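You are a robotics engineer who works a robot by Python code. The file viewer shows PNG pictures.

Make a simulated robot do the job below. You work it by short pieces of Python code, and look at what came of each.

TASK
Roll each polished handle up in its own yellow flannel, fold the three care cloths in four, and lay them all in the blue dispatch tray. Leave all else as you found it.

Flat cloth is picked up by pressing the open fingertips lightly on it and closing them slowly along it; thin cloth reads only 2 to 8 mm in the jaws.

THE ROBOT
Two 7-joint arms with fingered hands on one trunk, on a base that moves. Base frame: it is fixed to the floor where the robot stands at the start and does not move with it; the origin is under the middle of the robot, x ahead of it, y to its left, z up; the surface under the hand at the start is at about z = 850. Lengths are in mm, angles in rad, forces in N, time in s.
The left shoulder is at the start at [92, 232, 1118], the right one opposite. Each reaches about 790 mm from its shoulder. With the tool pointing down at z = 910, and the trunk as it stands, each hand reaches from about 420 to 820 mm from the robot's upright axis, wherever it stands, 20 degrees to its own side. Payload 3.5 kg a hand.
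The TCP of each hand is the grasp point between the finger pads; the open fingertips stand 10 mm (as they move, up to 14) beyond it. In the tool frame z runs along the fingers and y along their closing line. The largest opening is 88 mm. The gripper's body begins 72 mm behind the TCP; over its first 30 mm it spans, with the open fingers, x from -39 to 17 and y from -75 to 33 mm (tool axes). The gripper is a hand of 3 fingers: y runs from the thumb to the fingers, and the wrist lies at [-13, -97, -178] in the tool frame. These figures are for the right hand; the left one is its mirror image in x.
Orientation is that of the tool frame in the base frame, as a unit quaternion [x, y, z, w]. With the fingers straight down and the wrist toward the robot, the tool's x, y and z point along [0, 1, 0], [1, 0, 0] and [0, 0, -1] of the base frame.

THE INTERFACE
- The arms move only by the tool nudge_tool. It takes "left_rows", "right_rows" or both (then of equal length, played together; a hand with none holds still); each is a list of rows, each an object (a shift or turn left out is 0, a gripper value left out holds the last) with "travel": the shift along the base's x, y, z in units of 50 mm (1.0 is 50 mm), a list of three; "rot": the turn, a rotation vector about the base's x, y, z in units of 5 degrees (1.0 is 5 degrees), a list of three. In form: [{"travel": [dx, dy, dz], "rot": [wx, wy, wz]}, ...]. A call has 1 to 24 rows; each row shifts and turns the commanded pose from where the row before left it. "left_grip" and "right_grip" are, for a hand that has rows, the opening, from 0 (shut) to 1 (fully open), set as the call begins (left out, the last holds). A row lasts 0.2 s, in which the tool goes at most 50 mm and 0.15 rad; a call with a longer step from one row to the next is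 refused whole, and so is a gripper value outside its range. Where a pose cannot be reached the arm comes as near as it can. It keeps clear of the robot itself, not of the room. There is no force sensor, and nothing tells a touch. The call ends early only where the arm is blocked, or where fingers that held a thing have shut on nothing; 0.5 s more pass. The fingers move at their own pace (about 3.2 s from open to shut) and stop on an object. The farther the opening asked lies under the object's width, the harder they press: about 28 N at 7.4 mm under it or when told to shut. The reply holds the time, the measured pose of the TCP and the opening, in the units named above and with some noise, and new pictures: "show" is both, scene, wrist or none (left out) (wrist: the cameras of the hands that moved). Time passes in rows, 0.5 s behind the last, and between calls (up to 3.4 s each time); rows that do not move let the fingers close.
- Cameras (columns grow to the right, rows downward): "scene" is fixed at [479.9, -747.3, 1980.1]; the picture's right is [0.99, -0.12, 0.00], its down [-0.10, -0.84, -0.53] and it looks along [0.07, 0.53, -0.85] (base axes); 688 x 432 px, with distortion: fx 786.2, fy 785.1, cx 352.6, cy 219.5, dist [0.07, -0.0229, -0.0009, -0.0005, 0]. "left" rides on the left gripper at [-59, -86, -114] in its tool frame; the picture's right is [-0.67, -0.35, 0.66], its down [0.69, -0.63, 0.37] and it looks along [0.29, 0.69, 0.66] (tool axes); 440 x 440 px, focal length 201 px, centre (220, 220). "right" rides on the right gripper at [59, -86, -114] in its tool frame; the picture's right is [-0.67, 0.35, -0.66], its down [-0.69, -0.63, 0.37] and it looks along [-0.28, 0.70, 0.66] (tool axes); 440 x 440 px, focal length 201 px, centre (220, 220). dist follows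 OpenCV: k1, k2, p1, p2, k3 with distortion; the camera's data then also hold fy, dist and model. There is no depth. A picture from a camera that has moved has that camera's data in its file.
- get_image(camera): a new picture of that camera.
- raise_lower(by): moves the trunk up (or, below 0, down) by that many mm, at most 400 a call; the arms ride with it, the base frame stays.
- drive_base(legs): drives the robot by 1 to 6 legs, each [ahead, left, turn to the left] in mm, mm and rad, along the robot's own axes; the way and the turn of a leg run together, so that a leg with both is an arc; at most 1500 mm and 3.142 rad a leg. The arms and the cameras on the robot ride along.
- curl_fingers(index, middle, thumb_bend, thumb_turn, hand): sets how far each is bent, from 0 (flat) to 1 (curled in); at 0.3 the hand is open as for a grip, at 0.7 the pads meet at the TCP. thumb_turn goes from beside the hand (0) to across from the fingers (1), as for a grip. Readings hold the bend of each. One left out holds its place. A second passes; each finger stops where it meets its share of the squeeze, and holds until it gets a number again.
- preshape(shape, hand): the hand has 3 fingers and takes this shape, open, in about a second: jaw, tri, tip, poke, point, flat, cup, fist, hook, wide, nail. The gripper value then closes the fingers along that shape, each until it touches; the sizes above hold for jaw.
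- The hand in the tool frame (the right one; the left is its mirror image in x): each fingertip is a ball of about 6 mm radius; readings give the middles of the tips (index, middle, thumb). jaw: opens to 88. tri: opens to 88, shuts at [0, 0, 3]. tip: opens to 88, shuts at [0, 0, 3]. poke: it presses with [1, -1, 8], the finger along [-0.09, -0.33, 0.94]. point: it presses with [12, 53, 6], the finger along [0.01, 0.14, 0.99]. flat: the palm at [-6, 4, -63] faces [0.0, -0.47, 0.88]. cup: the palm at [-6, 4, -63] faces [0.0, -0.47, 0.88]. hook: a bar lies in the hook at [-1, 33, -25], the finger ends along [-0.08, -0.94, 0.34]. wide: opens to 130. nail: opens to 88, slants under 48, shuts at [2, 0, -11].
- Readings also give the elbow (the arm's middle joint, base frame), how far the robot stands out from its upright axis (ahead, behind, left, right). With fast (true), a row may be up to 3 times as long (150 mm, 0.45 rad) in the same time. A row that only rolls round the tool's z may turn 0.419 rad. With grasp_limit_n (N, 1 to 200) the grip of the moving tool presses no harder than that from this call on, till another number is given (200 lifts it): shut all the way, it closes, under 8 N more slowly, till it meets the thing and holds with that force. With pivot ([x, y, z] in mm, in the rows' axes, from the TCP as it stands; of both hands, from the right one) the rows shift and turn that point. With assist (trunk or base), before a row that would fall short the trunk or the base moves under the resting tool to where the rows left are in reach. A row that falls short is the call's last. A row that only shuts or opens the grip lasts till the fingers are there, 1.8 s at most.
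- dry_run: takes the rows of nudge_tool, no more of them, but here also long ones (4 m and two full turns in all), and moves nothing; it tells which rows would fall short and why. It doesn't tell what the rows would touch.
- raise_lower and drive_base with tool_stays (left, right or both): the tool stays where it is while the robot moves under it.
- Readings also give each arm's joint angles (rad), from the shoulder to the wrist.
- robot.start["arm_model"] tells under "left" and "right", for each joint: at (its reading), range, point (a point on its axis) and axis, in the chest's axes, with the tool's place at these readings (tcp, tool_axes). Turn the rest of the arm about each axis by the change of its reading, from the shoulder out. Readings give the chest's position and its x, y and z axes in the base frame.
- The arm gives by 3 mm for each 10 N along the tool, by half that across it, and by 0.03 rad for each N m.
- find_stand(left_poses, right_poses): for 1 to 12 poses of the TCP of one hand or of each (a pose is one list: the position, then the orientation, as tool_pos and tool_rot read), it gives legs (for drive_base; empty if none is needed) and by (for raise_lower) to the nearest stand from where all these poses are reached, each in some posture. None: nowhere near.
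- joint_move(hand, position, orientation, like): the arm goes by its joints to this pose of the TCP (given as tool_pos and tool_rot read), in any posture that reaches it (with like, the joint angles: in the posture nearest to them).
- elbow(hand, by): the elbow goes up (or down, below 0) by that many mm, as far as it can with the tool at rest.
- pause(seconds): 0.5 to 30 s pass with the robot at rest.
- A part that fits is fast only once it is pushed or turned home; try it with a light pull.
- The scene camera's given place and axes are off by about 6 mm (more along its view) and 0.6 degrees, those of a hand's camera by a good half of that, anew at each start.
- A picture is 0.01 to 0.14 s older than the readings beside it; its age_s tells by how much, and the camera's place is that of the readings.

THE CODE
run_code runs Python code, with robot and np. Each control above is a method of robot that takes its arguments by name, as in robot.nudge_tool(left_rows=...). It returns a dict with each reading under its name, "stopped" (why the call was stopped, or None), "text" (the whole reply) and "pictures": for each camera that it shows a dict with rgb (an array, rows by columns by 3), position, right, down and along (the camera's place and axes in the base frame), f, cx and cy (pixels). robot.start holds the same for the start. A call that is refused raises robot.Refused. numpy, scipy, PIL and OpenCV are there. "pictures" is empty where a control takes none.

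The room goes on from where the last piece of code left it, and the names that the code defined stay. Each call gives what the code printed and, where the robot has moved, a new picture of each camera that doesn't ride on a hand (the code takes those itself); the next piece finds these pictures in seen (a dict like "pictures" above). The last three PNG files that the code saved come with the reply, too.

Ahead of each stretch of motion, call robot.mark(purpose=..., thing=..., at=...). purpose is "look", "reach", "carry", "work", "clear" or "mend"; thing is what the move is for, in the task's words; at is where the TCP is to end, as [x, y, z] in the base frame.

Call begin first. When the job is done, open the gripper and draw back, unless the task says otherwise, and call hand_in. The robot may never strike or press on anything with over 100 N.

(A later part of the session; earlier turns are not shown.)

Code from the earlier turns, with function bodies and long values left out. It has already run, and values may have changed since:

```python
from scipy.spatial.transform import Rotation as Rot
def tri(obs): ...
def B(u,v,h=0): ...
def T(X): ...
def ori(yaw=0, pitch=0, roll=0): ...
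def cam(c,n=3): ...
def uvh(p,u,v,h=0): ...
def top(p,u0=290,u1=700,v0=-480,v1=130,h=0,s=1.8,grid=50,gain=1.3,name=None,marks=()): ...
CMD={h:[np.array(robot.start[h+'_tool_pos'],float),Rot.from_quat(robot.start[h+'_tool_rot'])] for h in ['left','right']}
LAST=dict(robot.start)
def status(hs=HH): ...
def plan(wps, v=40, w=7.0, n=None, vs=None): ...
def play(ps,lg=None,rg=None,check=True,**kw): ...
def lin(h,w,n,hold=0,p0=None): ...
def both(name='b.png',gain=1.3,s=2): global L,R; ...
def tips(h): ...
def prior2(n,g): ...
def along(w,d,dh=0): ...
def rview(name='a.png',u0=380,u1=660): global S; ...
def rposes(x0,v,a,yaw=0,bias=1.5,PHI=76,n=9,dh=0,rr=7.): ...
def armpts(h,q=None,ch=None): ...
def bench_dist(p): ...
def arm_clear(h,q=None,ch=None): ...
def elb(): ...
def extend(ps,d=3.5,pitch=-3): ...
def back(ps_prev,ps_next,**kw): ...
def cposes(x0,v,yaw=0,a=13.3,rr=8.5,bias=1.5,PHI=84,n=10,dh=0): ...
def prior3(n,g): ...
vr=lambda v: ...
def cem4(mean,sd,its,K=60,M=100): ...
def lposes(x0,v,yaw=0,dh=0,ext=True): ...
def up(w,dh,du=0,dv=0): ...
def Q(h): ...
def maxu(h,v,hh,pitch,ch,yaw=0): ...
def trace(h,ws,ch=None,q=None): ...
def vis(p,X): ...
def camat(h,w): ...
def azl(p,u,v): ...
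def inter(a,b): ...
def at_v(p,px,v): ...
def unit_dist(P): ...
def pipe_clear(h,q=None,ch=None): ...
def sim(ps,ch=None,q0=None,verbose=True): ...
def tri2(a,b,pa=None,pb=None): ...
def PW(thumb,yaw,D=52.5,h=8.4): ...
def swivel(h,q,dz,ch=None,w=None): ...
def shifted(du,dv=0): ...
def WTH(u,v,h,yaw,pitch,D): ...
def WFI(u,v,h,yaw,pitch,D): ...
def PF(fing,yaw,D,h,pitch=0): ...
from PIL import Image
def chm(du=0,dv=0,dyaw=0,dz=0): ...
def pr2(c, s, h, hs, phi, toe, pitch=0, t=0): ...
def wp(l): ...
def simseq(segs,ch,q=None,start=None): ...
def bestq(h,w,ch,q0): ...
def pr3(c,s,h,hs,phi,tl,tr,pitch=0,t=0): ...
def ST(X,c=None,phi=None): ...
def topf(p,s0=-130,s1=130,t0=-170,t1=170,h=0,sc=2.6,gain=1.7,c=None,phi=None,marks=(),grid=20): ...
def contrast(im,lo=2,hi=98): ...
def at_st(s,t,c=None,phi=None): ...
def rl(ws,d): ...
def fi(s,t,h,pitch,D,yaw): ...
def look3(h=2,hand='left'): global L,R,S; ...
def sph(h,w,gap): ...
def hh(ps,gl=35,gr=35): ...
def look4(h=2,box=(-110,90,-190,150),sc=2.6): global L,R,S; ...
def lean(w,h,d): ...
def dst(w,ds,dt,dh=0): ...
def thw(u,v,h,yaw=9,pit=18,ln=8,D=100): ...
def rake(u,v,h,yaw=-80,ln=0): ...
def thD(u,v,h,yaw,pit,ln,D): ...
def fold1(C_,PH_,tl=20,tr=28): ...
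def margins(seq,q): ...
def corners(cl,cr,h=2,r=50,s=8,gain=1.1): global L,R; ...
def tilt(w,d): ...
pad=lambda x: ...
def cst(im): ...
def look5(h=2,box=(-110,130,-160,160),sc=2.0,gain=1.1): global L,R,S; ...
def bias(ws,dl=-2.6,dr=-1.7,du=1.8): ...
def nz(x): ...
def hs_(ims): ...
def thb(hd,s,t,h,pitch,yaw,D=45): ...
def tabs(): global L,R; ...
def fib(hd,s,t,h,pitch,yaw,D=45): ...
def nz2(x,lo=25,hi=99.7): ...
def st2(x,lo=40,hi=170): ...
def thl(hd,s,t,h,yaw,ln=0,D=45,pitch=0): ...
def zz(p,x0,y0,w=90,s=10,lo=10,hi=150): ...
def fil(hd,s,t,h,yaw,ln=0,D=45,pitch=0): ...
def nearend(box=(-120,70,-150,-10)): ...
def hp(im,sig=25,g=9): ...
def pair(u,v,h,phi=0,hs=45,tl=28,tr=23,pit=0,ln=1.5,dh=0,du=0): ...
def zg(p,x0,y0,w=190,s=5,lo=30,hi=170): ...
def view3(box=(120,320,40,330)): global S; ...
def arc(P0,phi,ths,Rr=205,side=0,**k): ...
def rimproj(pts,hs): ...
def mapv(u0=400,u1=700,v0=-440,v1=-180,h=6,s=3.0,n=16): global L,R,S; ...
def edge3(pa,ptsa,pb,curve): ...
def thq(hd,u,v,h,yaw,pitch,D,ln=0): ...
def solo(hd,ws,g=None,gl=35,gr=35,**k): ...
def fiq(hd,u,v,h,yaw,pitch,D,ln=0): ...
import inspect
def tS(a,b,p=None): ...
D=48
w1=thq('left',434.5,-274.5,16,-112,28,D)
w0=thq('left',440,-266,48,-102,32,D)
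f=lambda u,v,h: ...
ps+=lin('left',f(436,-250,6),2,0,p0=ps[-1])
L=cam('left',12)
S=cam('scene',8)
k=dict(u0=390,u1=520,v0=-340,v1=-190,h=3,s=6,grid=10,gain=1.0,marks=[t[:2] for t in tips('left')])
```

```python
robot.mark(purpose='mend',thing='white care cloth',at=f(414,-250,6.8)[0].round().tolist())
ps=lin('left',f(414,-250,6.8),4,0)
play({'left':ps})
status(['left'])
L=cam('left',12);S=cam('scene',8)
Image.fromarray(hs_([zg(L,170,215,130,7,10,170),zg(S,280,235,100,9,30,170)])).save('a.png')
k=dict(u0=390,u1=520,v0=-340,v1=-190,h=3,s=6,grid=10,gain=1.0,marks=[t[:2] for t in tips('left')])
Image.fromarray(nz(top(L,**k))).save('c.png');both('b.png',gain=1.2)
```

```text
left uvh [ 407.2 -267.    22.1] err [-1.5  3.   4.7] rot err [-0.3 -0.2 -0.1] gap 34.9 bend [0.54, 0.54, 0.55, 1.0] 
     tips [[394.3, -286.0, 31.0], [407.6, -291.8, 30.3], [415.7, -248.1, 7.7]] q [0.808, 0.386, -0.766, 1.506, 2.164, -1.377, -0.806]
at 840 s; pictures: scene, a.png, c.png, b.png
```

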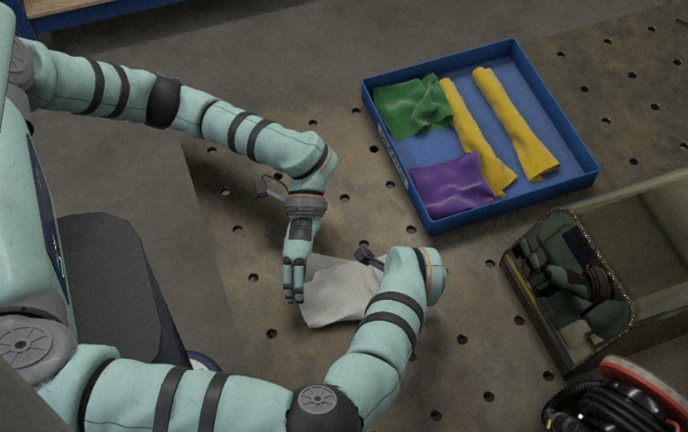

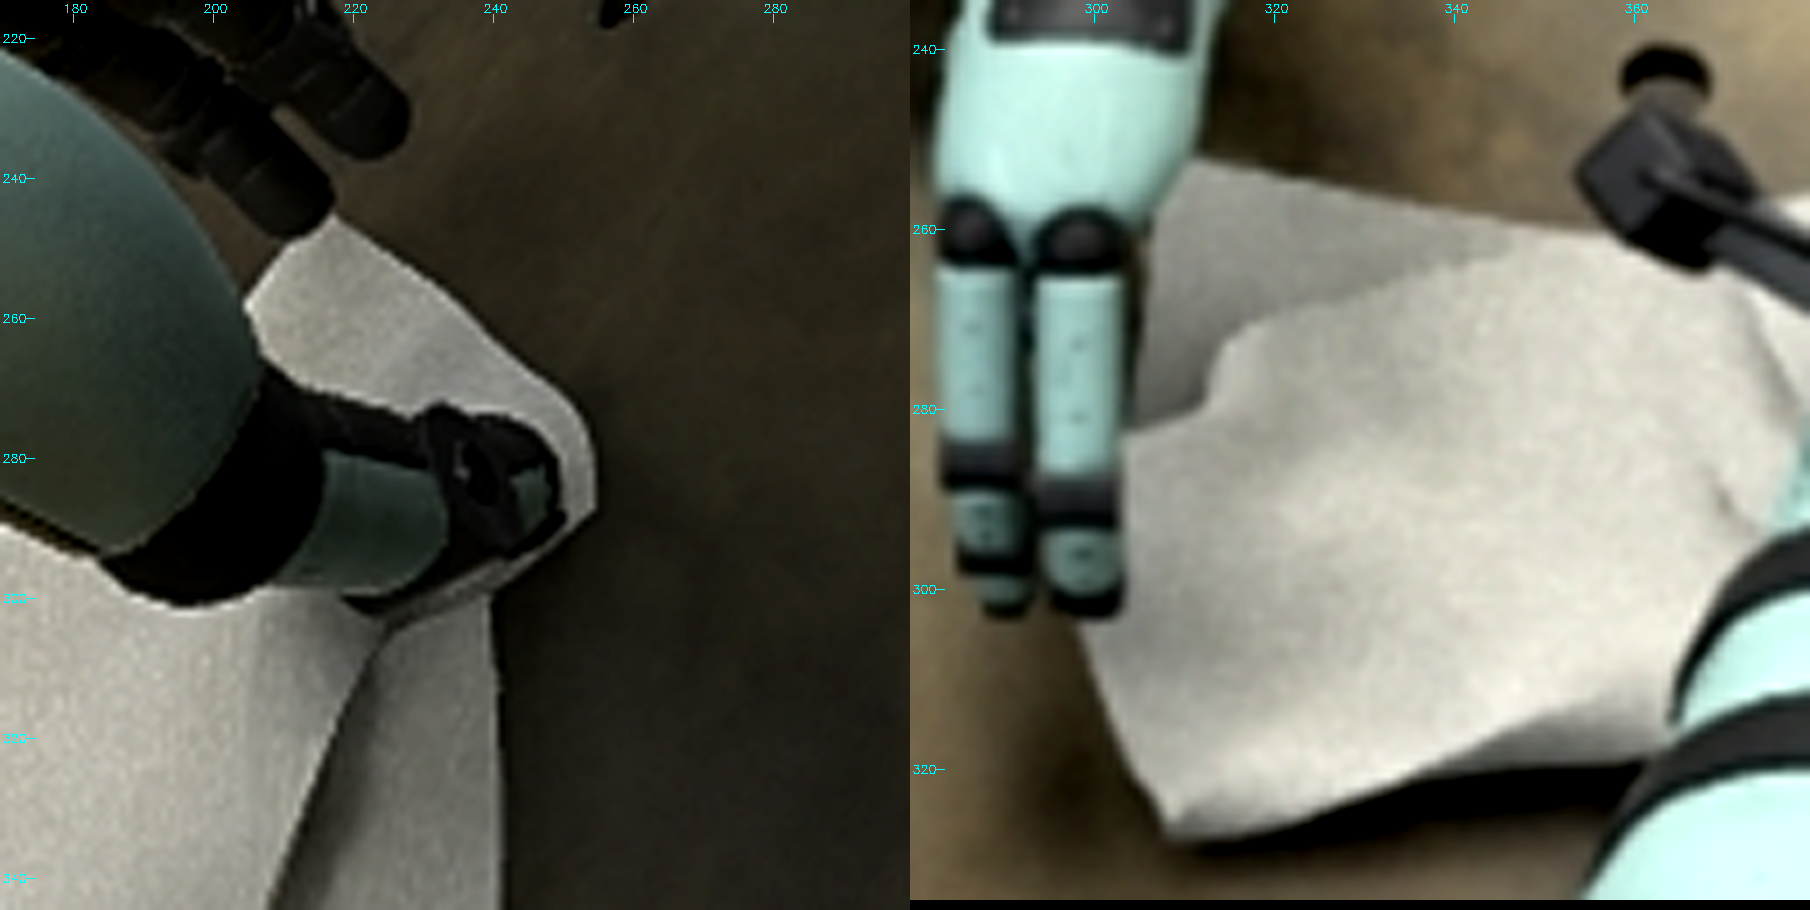

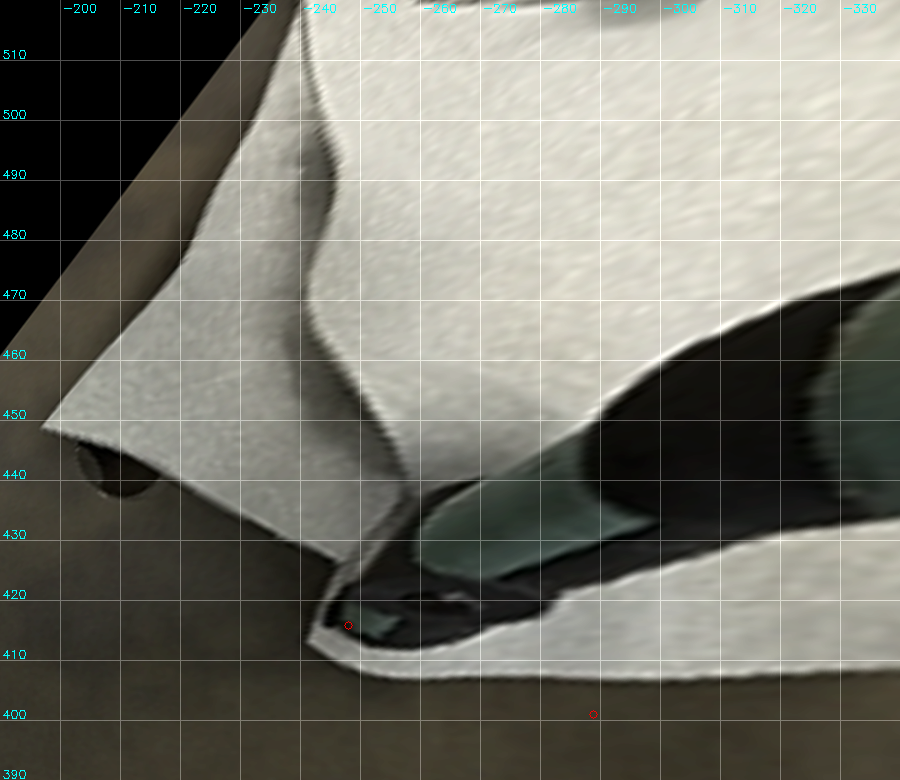

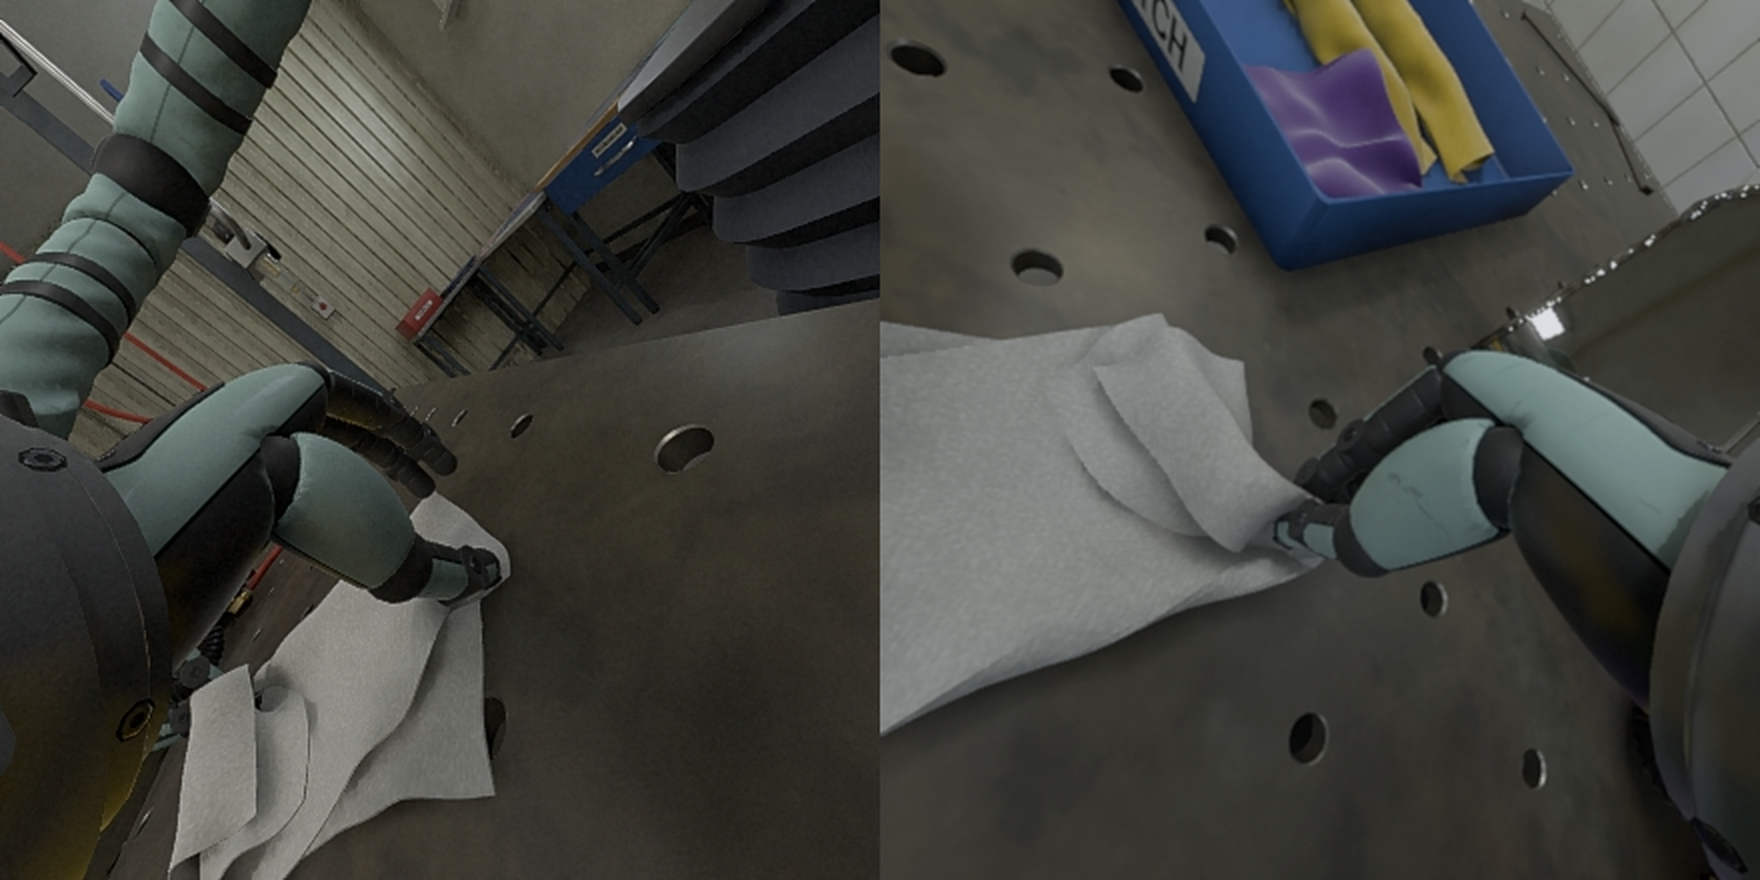

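```python
f=lambda u,v,h,y=-112,p=28: thq('left',u,v,h,y,p,D)
w1=f(444,-226,13,-108,38)
robot.mark(purpose='mend',thing='white care cloth',at=w1[0].round().tolist())
ps=solo('left',[f(414,-247,17),f(426,-228,22,-110,34),w1],gl=35,gr=0,vs=[8,14,12],w=6)
play(ps)
status(['left'])
L=cam('left',12);S=cam('scene',8)
Image.fromarray(hs_([zz(L,180,205,130,7,5,140),zg(S,280,235,100,9,30,170)])).save('a.png')
k=dict(u0=390,u1=520,v0=-340,v1=-190,h=3,s=6,grid=10,gain=1.0,marks=[t[:2] for t in tips('left')])
Image.fromarray(nz(top(L,**k))).save('c.png');both('b.png',gain=1.2)
```

```text
hh (np.float64(95.0), 1, 6, 0)
left 6 err 0 margin 0.54 bench 88 pipe 655 dq 0.06 q [ 0.75  0.35 -0.61  1.34  2.33 -1.48 -0.94] elbow [277.  96. 102.]
left uvh [ 439.5 -241.5   29.1] err [-1.3  2.6  2.2] rot err [-0.3  0.1  0.2] gap 35.0 bend [0.54, 0.54, 0.54, 1.0] 
     tips [[428.8, -259.6, 41.9], [442.4, -264.4, 41.1], [445.2, -224.6, 11.2]] q [0.754, 0.389, -0.642, 1.386, 2.347, -1.431, -0.956]
at 842 s; pictures: scene, a.png, c.png, b.png
```

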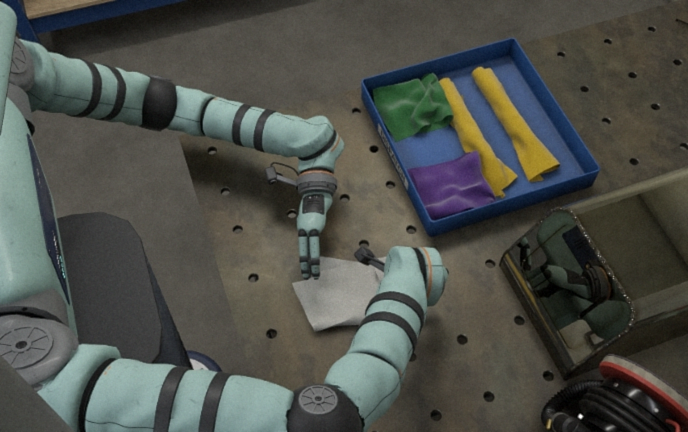

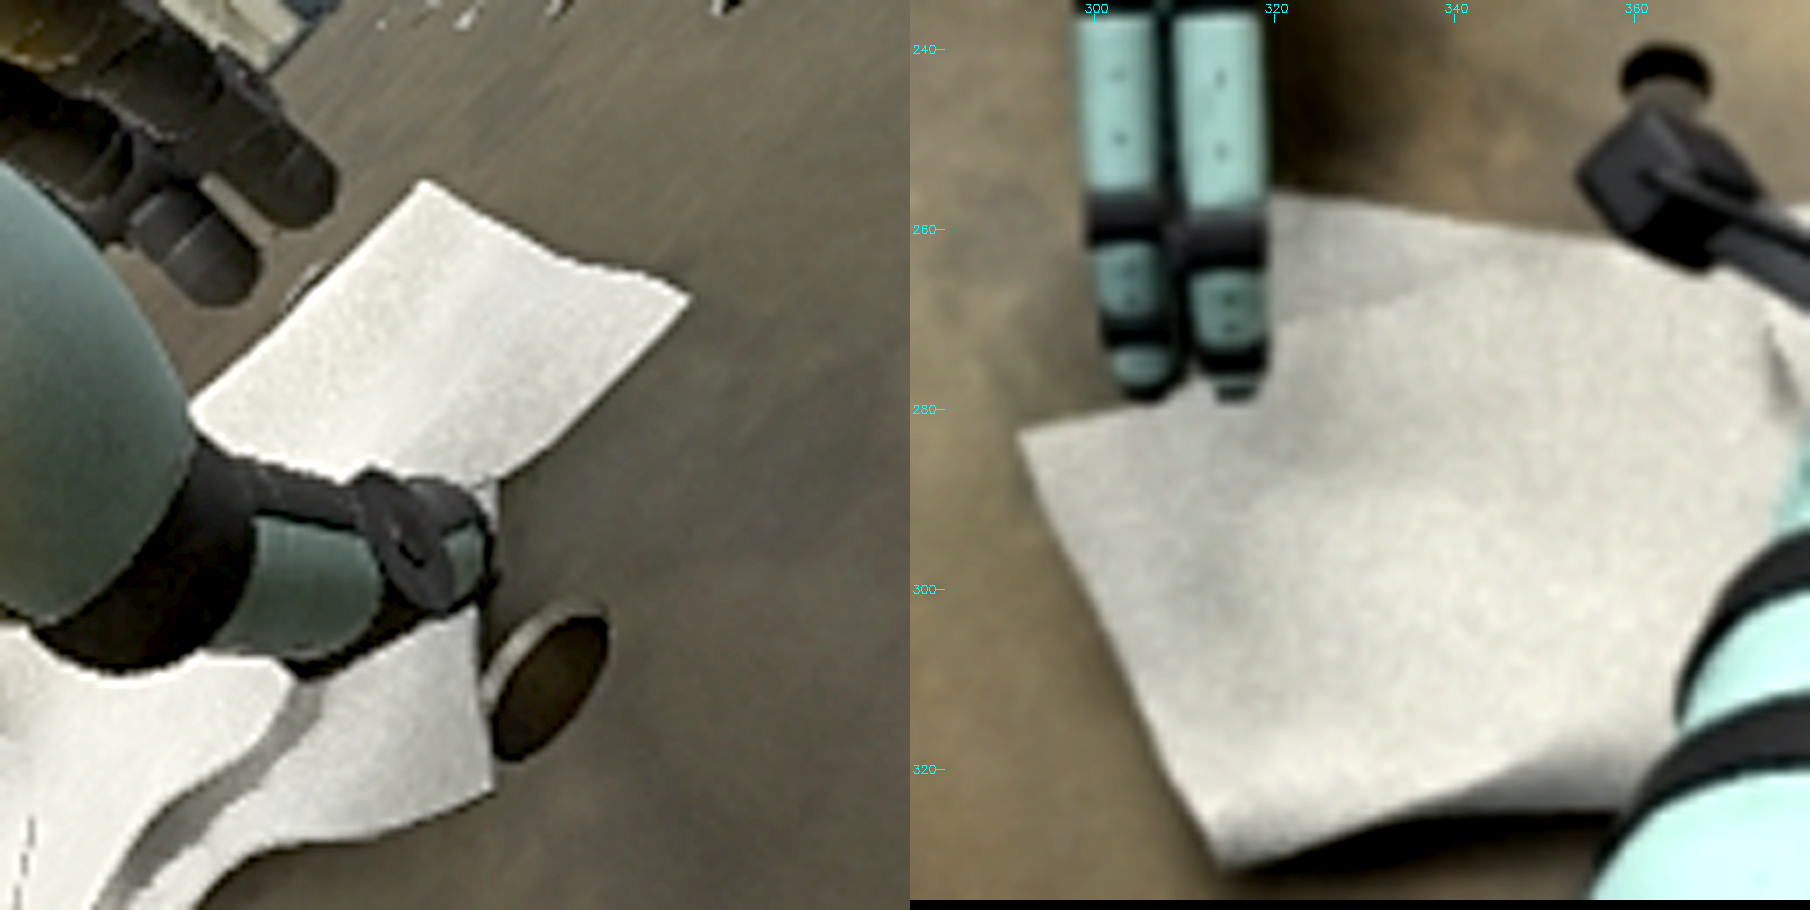

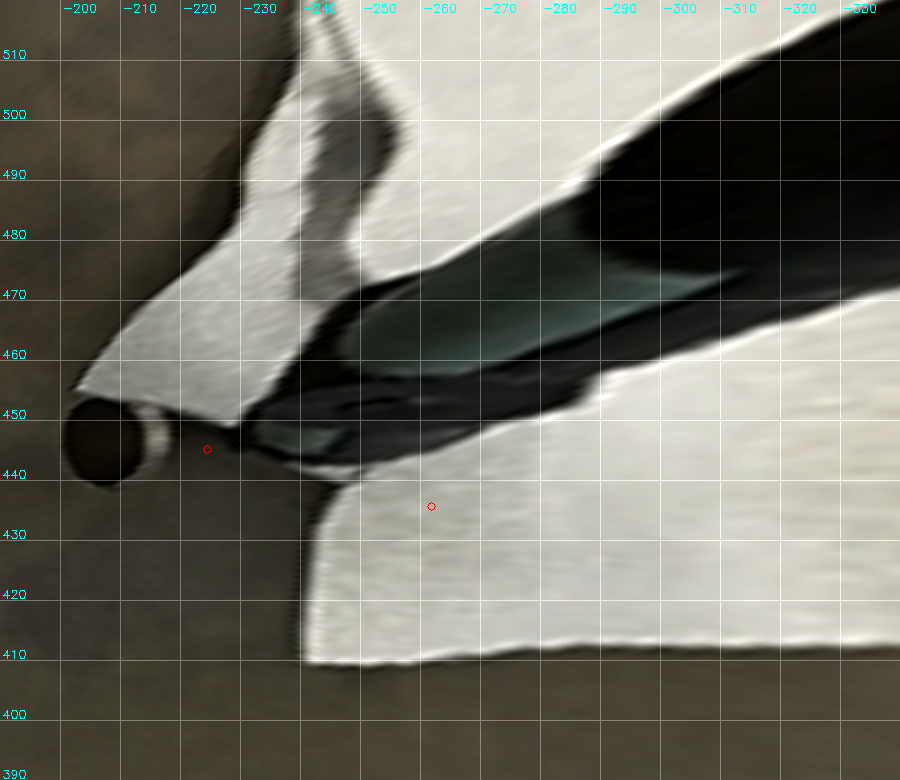

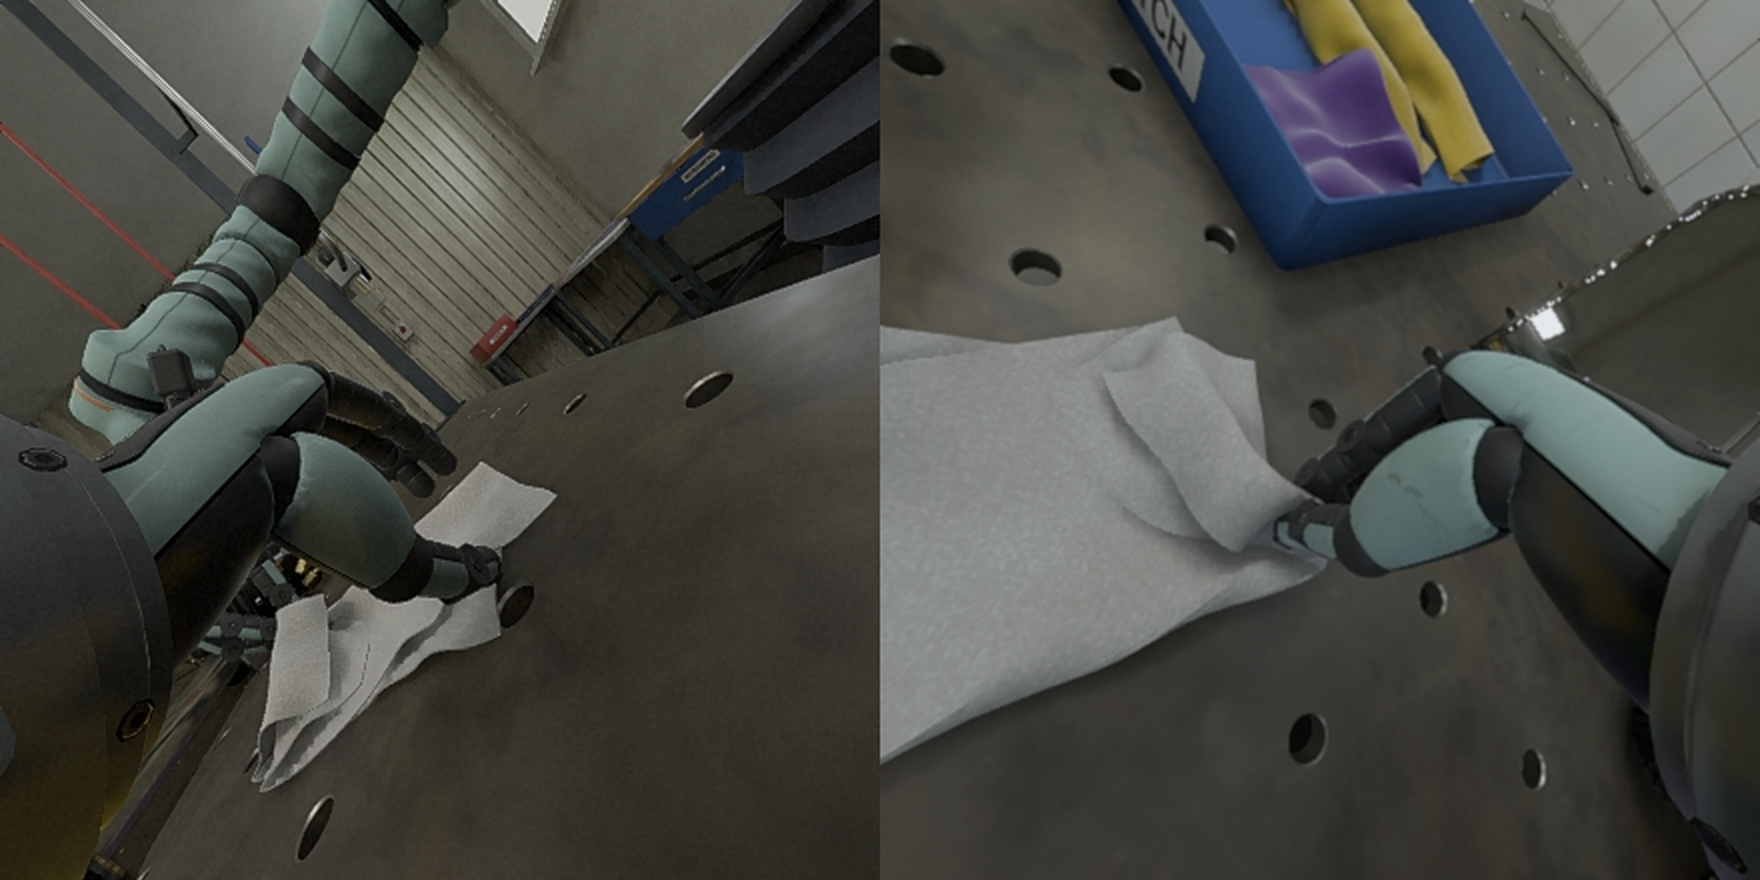

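```python
print('B1',tS((278.3,247),(291.5,282.8)),uvh(L,278.3,247,2).round(1),uvh(S,291.5,282.8,2).round(1),'hole',uvh(L,258,302,0).round(1),'A1',uvh(L,250.3,317.5,2).round(1))
th=np.array([462.,-220]);fi=np.array([420.,-258]);d=fi-th;Dd=np.linalg.norm(d);yw=np.degrees(np.arctan2(d[1],d[0]));print(Dd,yw)
w1=thq('left',*th,17,yw,0,Dd)
robot.mark(purpose='mend',thing='white care cloth',at=w1[0].round().tolist())
ps=solo('left',[thq('left',454,-220,24,-123,18,Dd),w1],gl=45,gr=0,vs=[14,12],w=6.5)
```

```text
B1 (array([ 408.9, -242.8,    2.3]), array([0.3, 0.3])) [ 409.1 -243.5    2. ] [ 408.7 -242.6    2. ] hole [ 447.1 -213.     0. ] A1 [ 455.4 -203.7    2. ]
56.639209034025185 -137.86240522611175
hh (np.float64(69.4), 8, 3, 0)
left 9 err 0 margin 0.53 bench 99 pipe 614 dq 0.06 q [ 1.15  0.3  -0.94  1.25  2.22 -1.86 -0.79] elbow [351.  45. 187.]
at 842 s; pictures: none, as the robot has not moved
```

```python
th=np.array([461.,-218]);fi=np.array([419.,-256.5]);d=fi-th;Dd=np.linalg.norm(d);yw=np.degrees(np.arctan2(d[1],d[0]));print(Dd,yw)
w1=thq('left',*th,17,yw,0,Dd)
ps=plan({'left':[thq('left',454,-220,24,-123,18,Dd),w1]},vs=[14,12],w=6.5)
play(ps,lg=Dd-13)
status(['left'])
L=cam('left',12);S=cam('scene',8)
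k=dict(u0=390,u1=520,v0=-340,v1=-190,h=3,s=6,grid=10,gain=1.0,marks=[t[:2] for t in tips('left')])
Image.fromarray(hs_([nz(top(L,**k)),nz(top(S,**k))])).save('c.png');both('b.png',gain=1.2)
```

```text
56.97587208634897 -137.48955292199915
left uvh [ 441.4 -236.5   19.2] err [-0.8  2.2  2.6] rot err [-0.1  0.1 -0. ] gap 41.8 bend [0.5, 0.5, 0.51, 1.0] 
     tips [[418.2, -251.4, 16.5], [427.9, -262.4, 15.4], [461.7, -217.7, 15.2]] q [1.166, 0.344, -0.977, 1.299, 2.239, -1.808, -0.791]
at 844 s; pictures: scene, c.png, b.png
```

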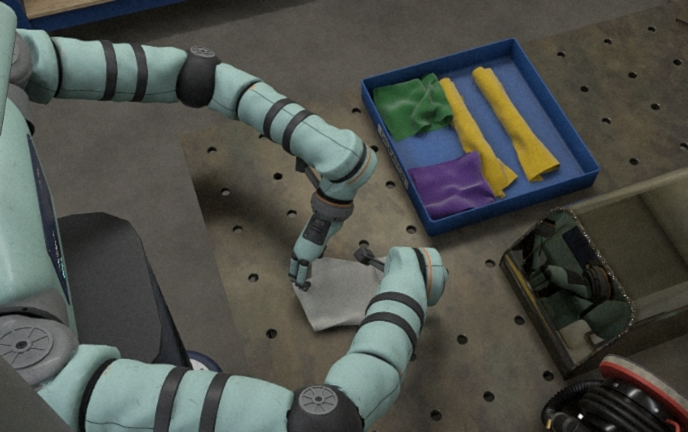

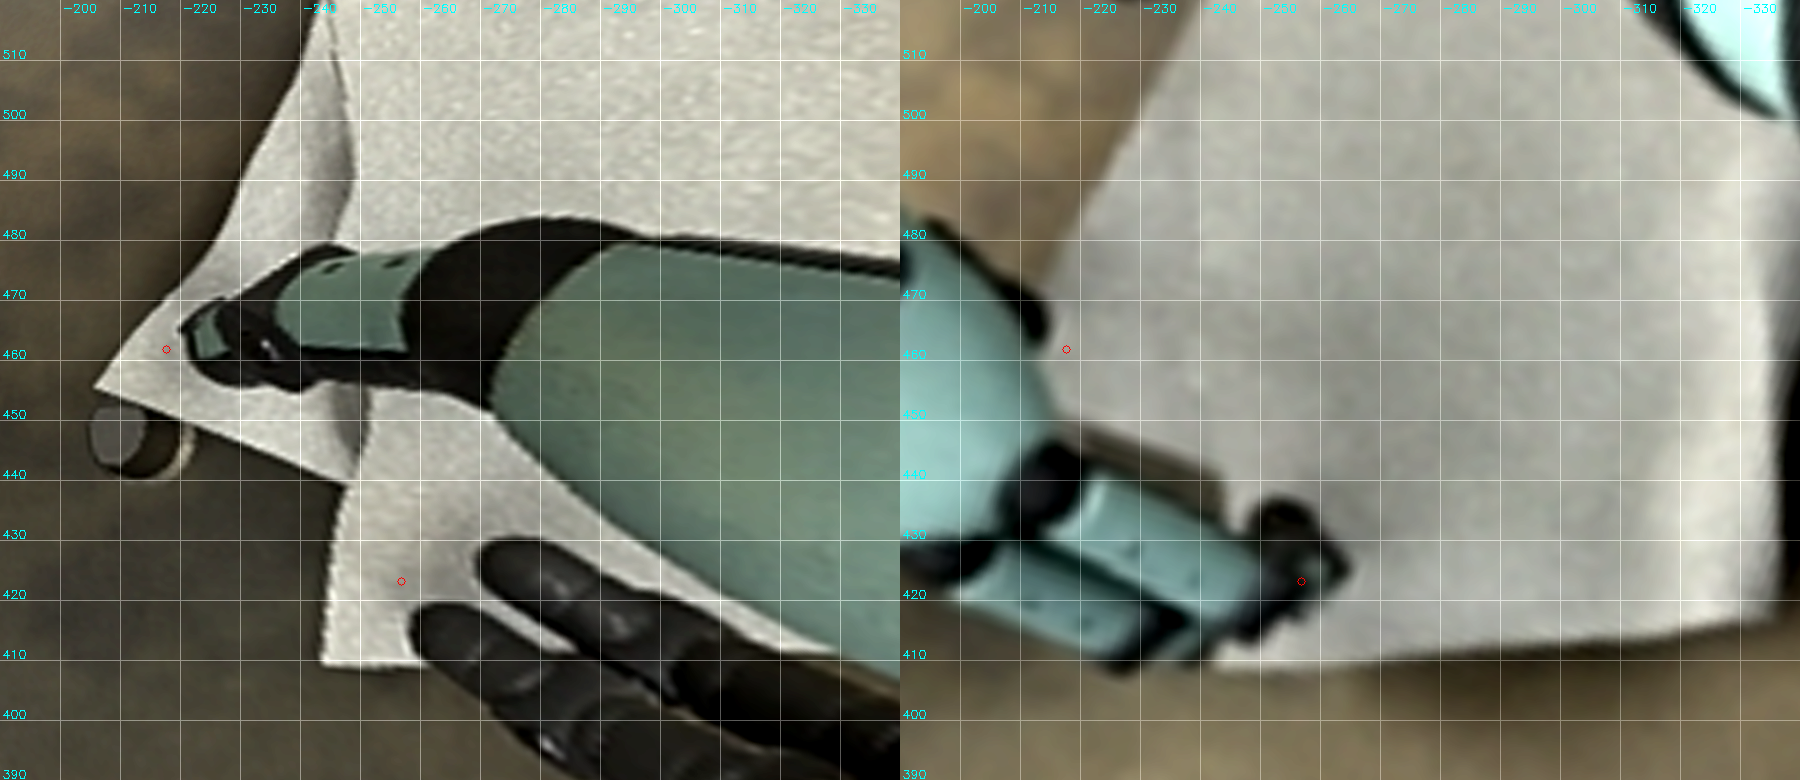

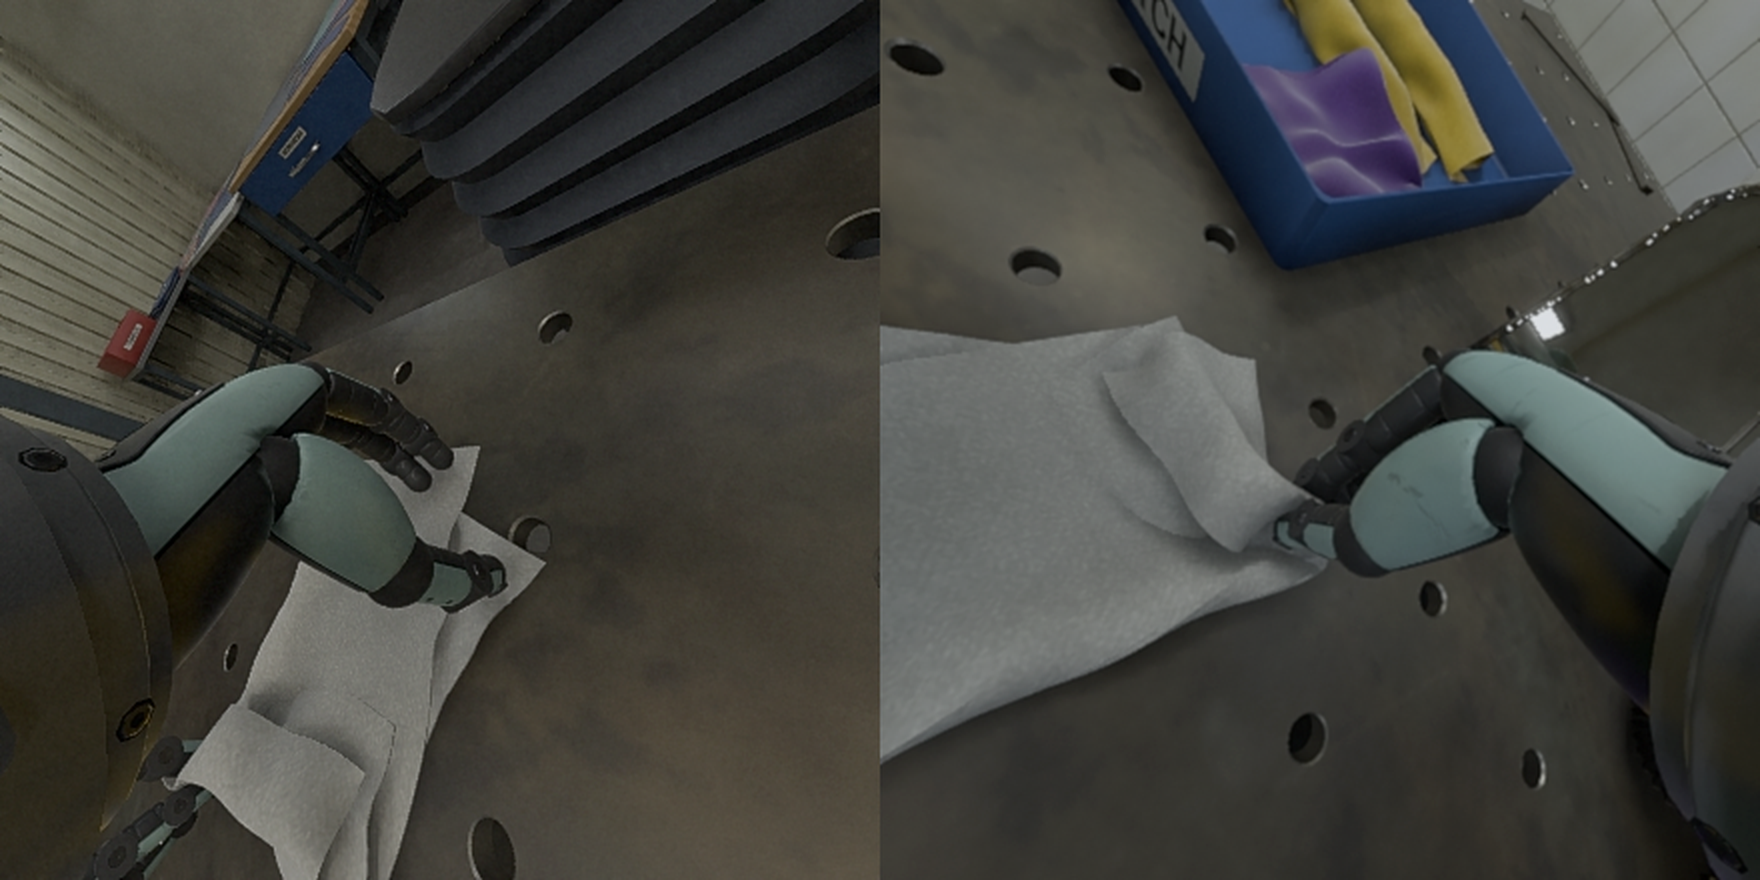

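```python
tp=np.array(LAST['left_fingertips']);print(tp)
bias=T(np.array(LAST['left_tool_pos']))-T(CMD['left'][0]);print(bias)
def fit3(tp,Th,Ix,hm,bias):
    from scipy.optimize import least_squares
    def mk(x): return (B(*x[:3]),ori(x[3],x[4])*Rot.from_euler('y',x[5],degrees=True))
    def res(x):
        p,r=mk(x);t=np.array([T(p+r.apply(a)) for a in tp])
        return np.concatenate([(t[2]-Th)*[.5,.5,1],t[0]-Ix,[t[1][2]-hm]])
    s=least_squares(res,[*(np.array(Th)+Ix)/2,np.degrees(np.arctan2(Ix[1]-Th[1],Ix[0]-Th[0])),0,0]);p,r=mk(s.x)
    print(s.x.round(1),[T(p+r.apply(a)).round(1).tolist() for a in tp])
    return up((p,r),-bias[2],-bias[0],-bias[1])
wa=fit3(tp,[458.5,-216.5,6.3],[415,-251.5,6.3],9.3,np.array([-1.3,2.2,2.6]))
ps=solo('left',[up(wa,6),wa],gl=42,gr=0,vs=[8,5])
```

```text
[[ -4.7  27.2   2.7]
 [ 10.   27.4   3.9]
 [ -0.1 -27.7   3.9]]
[-0.82  2.19  2.6 ]
[ 437.4 -235.3   10.1 -136.2    0.2   16.4] [[415.1, -251.4, 6.3], [425.0, -262.0, 9.3], [458.0, -216.9, 6.3]]
hh (np.float64(80.3), 0, 3, 0)
left 5 err 0 margin 0.71 bench 149 pipe 622 dq 0.12 q [ 0.97  0.41 -0.86  1.53  1.96 -1.6  -0.97] elbow [322.  93. 151.]
at 844 s; pictures: none, as the robot has not moved
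```

```python
robot.mark(purpose='mend',thing='white care cloth',at=along(wa,11)[0].round().tolist())
play({'left':ps['left']+[wa]})
status(['left'])
play({'left':lin('left',along(wa,11),5,1)},lg=15)
status(['left'])
L=cam('left',12);S=cam('scene',8)
k=dict(u0=390,u1=520,v0=-340,v1=-190,h=3,s=6,grid=10,gain=1.0,marks=[t[:2] for t in tips('left')])
Image.fromarray(hs_([nz(top(L,**k)),nz(top(S,**k))])).save('c.png');both('b.png',gain=1.2)
```

```text
left uvh [ 436.8 -235.1   10.9] err [-1.9  2.4  3.4] rot err [-0.3  0.  -0.2] gap 42.8 bend [0.5, 0.5, 0.5, 1.0] 
     tips [[413.6, -252.0, 7.0], [424.3, -261.7, 10.2], [458.4, -215.4, 7.5]] q [0.962, 0.428, -0.859, 1.569, 1.97, -1.597, -0.953]
STOPPED stopped in row 6 (left hand): the held thing left the tool; the commanded pose is now the measured one
time_s: 846.7
left_tool_pos: [472.0, -140.9, 861.5]
left_tool_rot: [0.947, -0.286, 0.138, 0.044]
left_finger_gap: 12.6
left_shape: jaw
left_bend: [0.66, 0.64, 0.64, 1.0]
left_fingertips: [[-5.0, 11.1, 3.8], [8.8, 12.9, 2.7], [-0.6, -14.3, 2.6]]
left_joint angles: [0.96, 0.419, -0.873, 1.592, 1.95, -1.587, -0.929]
left_elbow: [290.0, 164.0, 1000.0]
right_tool_pos: [636.4, -212.1, 881.4]
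right_tool_rot: [0.454, 0.881, -0.07, -0.108]
right_finger_gap: 0.0
right_shape: jaw
right_bend: [0.7, 0.72, 0.69, 1.0]
right_fingertips: [[5.8, 1.2, 2.5], [-9.9, -1.3, 2.7], [1.1, -7.4, 3.0]]
right_joint angles: [1.534, 0.932, -1.66, 1.531, 1.721, -0.85, 0.846]
right_elbow: [467.0, -497.0, 1190.0]
left joints allow a turn about the tool's z of: [3.316, -2.269]
trunk travel left (down, up): [-249.0, 206.0]
robot x, y, heading: [59.1, -195.5, 0.225]
stands out: [610.0, 260.0, 370.0, 460.0]
chest position: [70.5, -190.9, 1172.5]
chest axes: [[0.9687, 0.2192, -0.1162], [-0.2206, 0.9754, 0.0004], [0.1135, 0.0253, 0.9932]]
stopped in row 6 (left hand): the held thing left the tool; the commanded pose is now the measured one
Traceback (most recent call last):
  File "code364", line 4, in <module>
    play({'left':lin('left',along(wa,11),5,1)},lg=15)
    ~~~~^^^^^^^^^^^^^^^^^^^^^^^^^^^^^^^^^^^^^^^^^^^^^
  File "code11", line 43, in play
    print('STOPPED',r['stopped']);print(r['text']);upd(r,hs);raise RuntimeError('stopped')
                                                             ^^^^^^^^^^^^^^^^^^^^^^^^^^^^^
RuntimeError: stopped
at 847 s; pictures: scene
```

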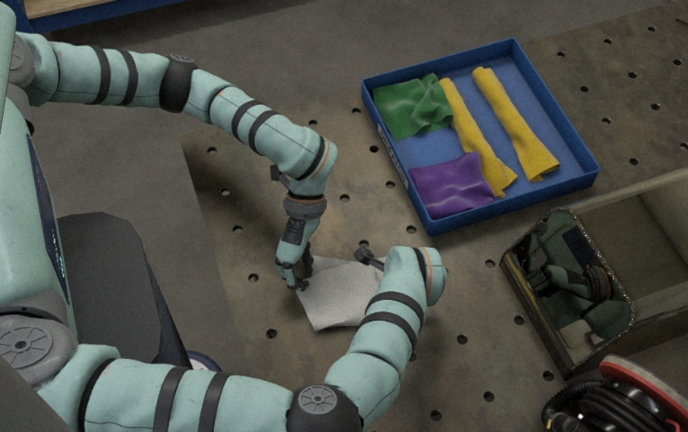

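```python
status(['left'])
L=cam('left',16);S=cam('scene',8)
k=dict(u0=390,u1=520,v0=-340,v1=-190,h=3,s=6,grid=10,gain=1.0,marks=[t[:2] for t in tips('left')])
Image.fromarray(hs_([nz(top(L,**k)),nz(top(S,**k))])).save('c.png');both('b.png',gain=1.2)
Image.fromarray(zz(L,170,205,130,8,5,140)).save('a.png')
```

```text
left uvh [ 429.1 -242.    11. ] err [0. 0. 0.] rot err [0. 0. 0.] gap 12.6 bend [0.66, 0.64, 0.64, 1.0] 
     tips [[418.4, -247.0, 6.0], [426.0, -257.5, 11.0], [439.5, -232.2, 8.3]] q [0.96, 0.419, -0.873, 1.592, 1.95, -1.587, -0.929]
at 847 s; pictures: c.png, b.png, a.png
```

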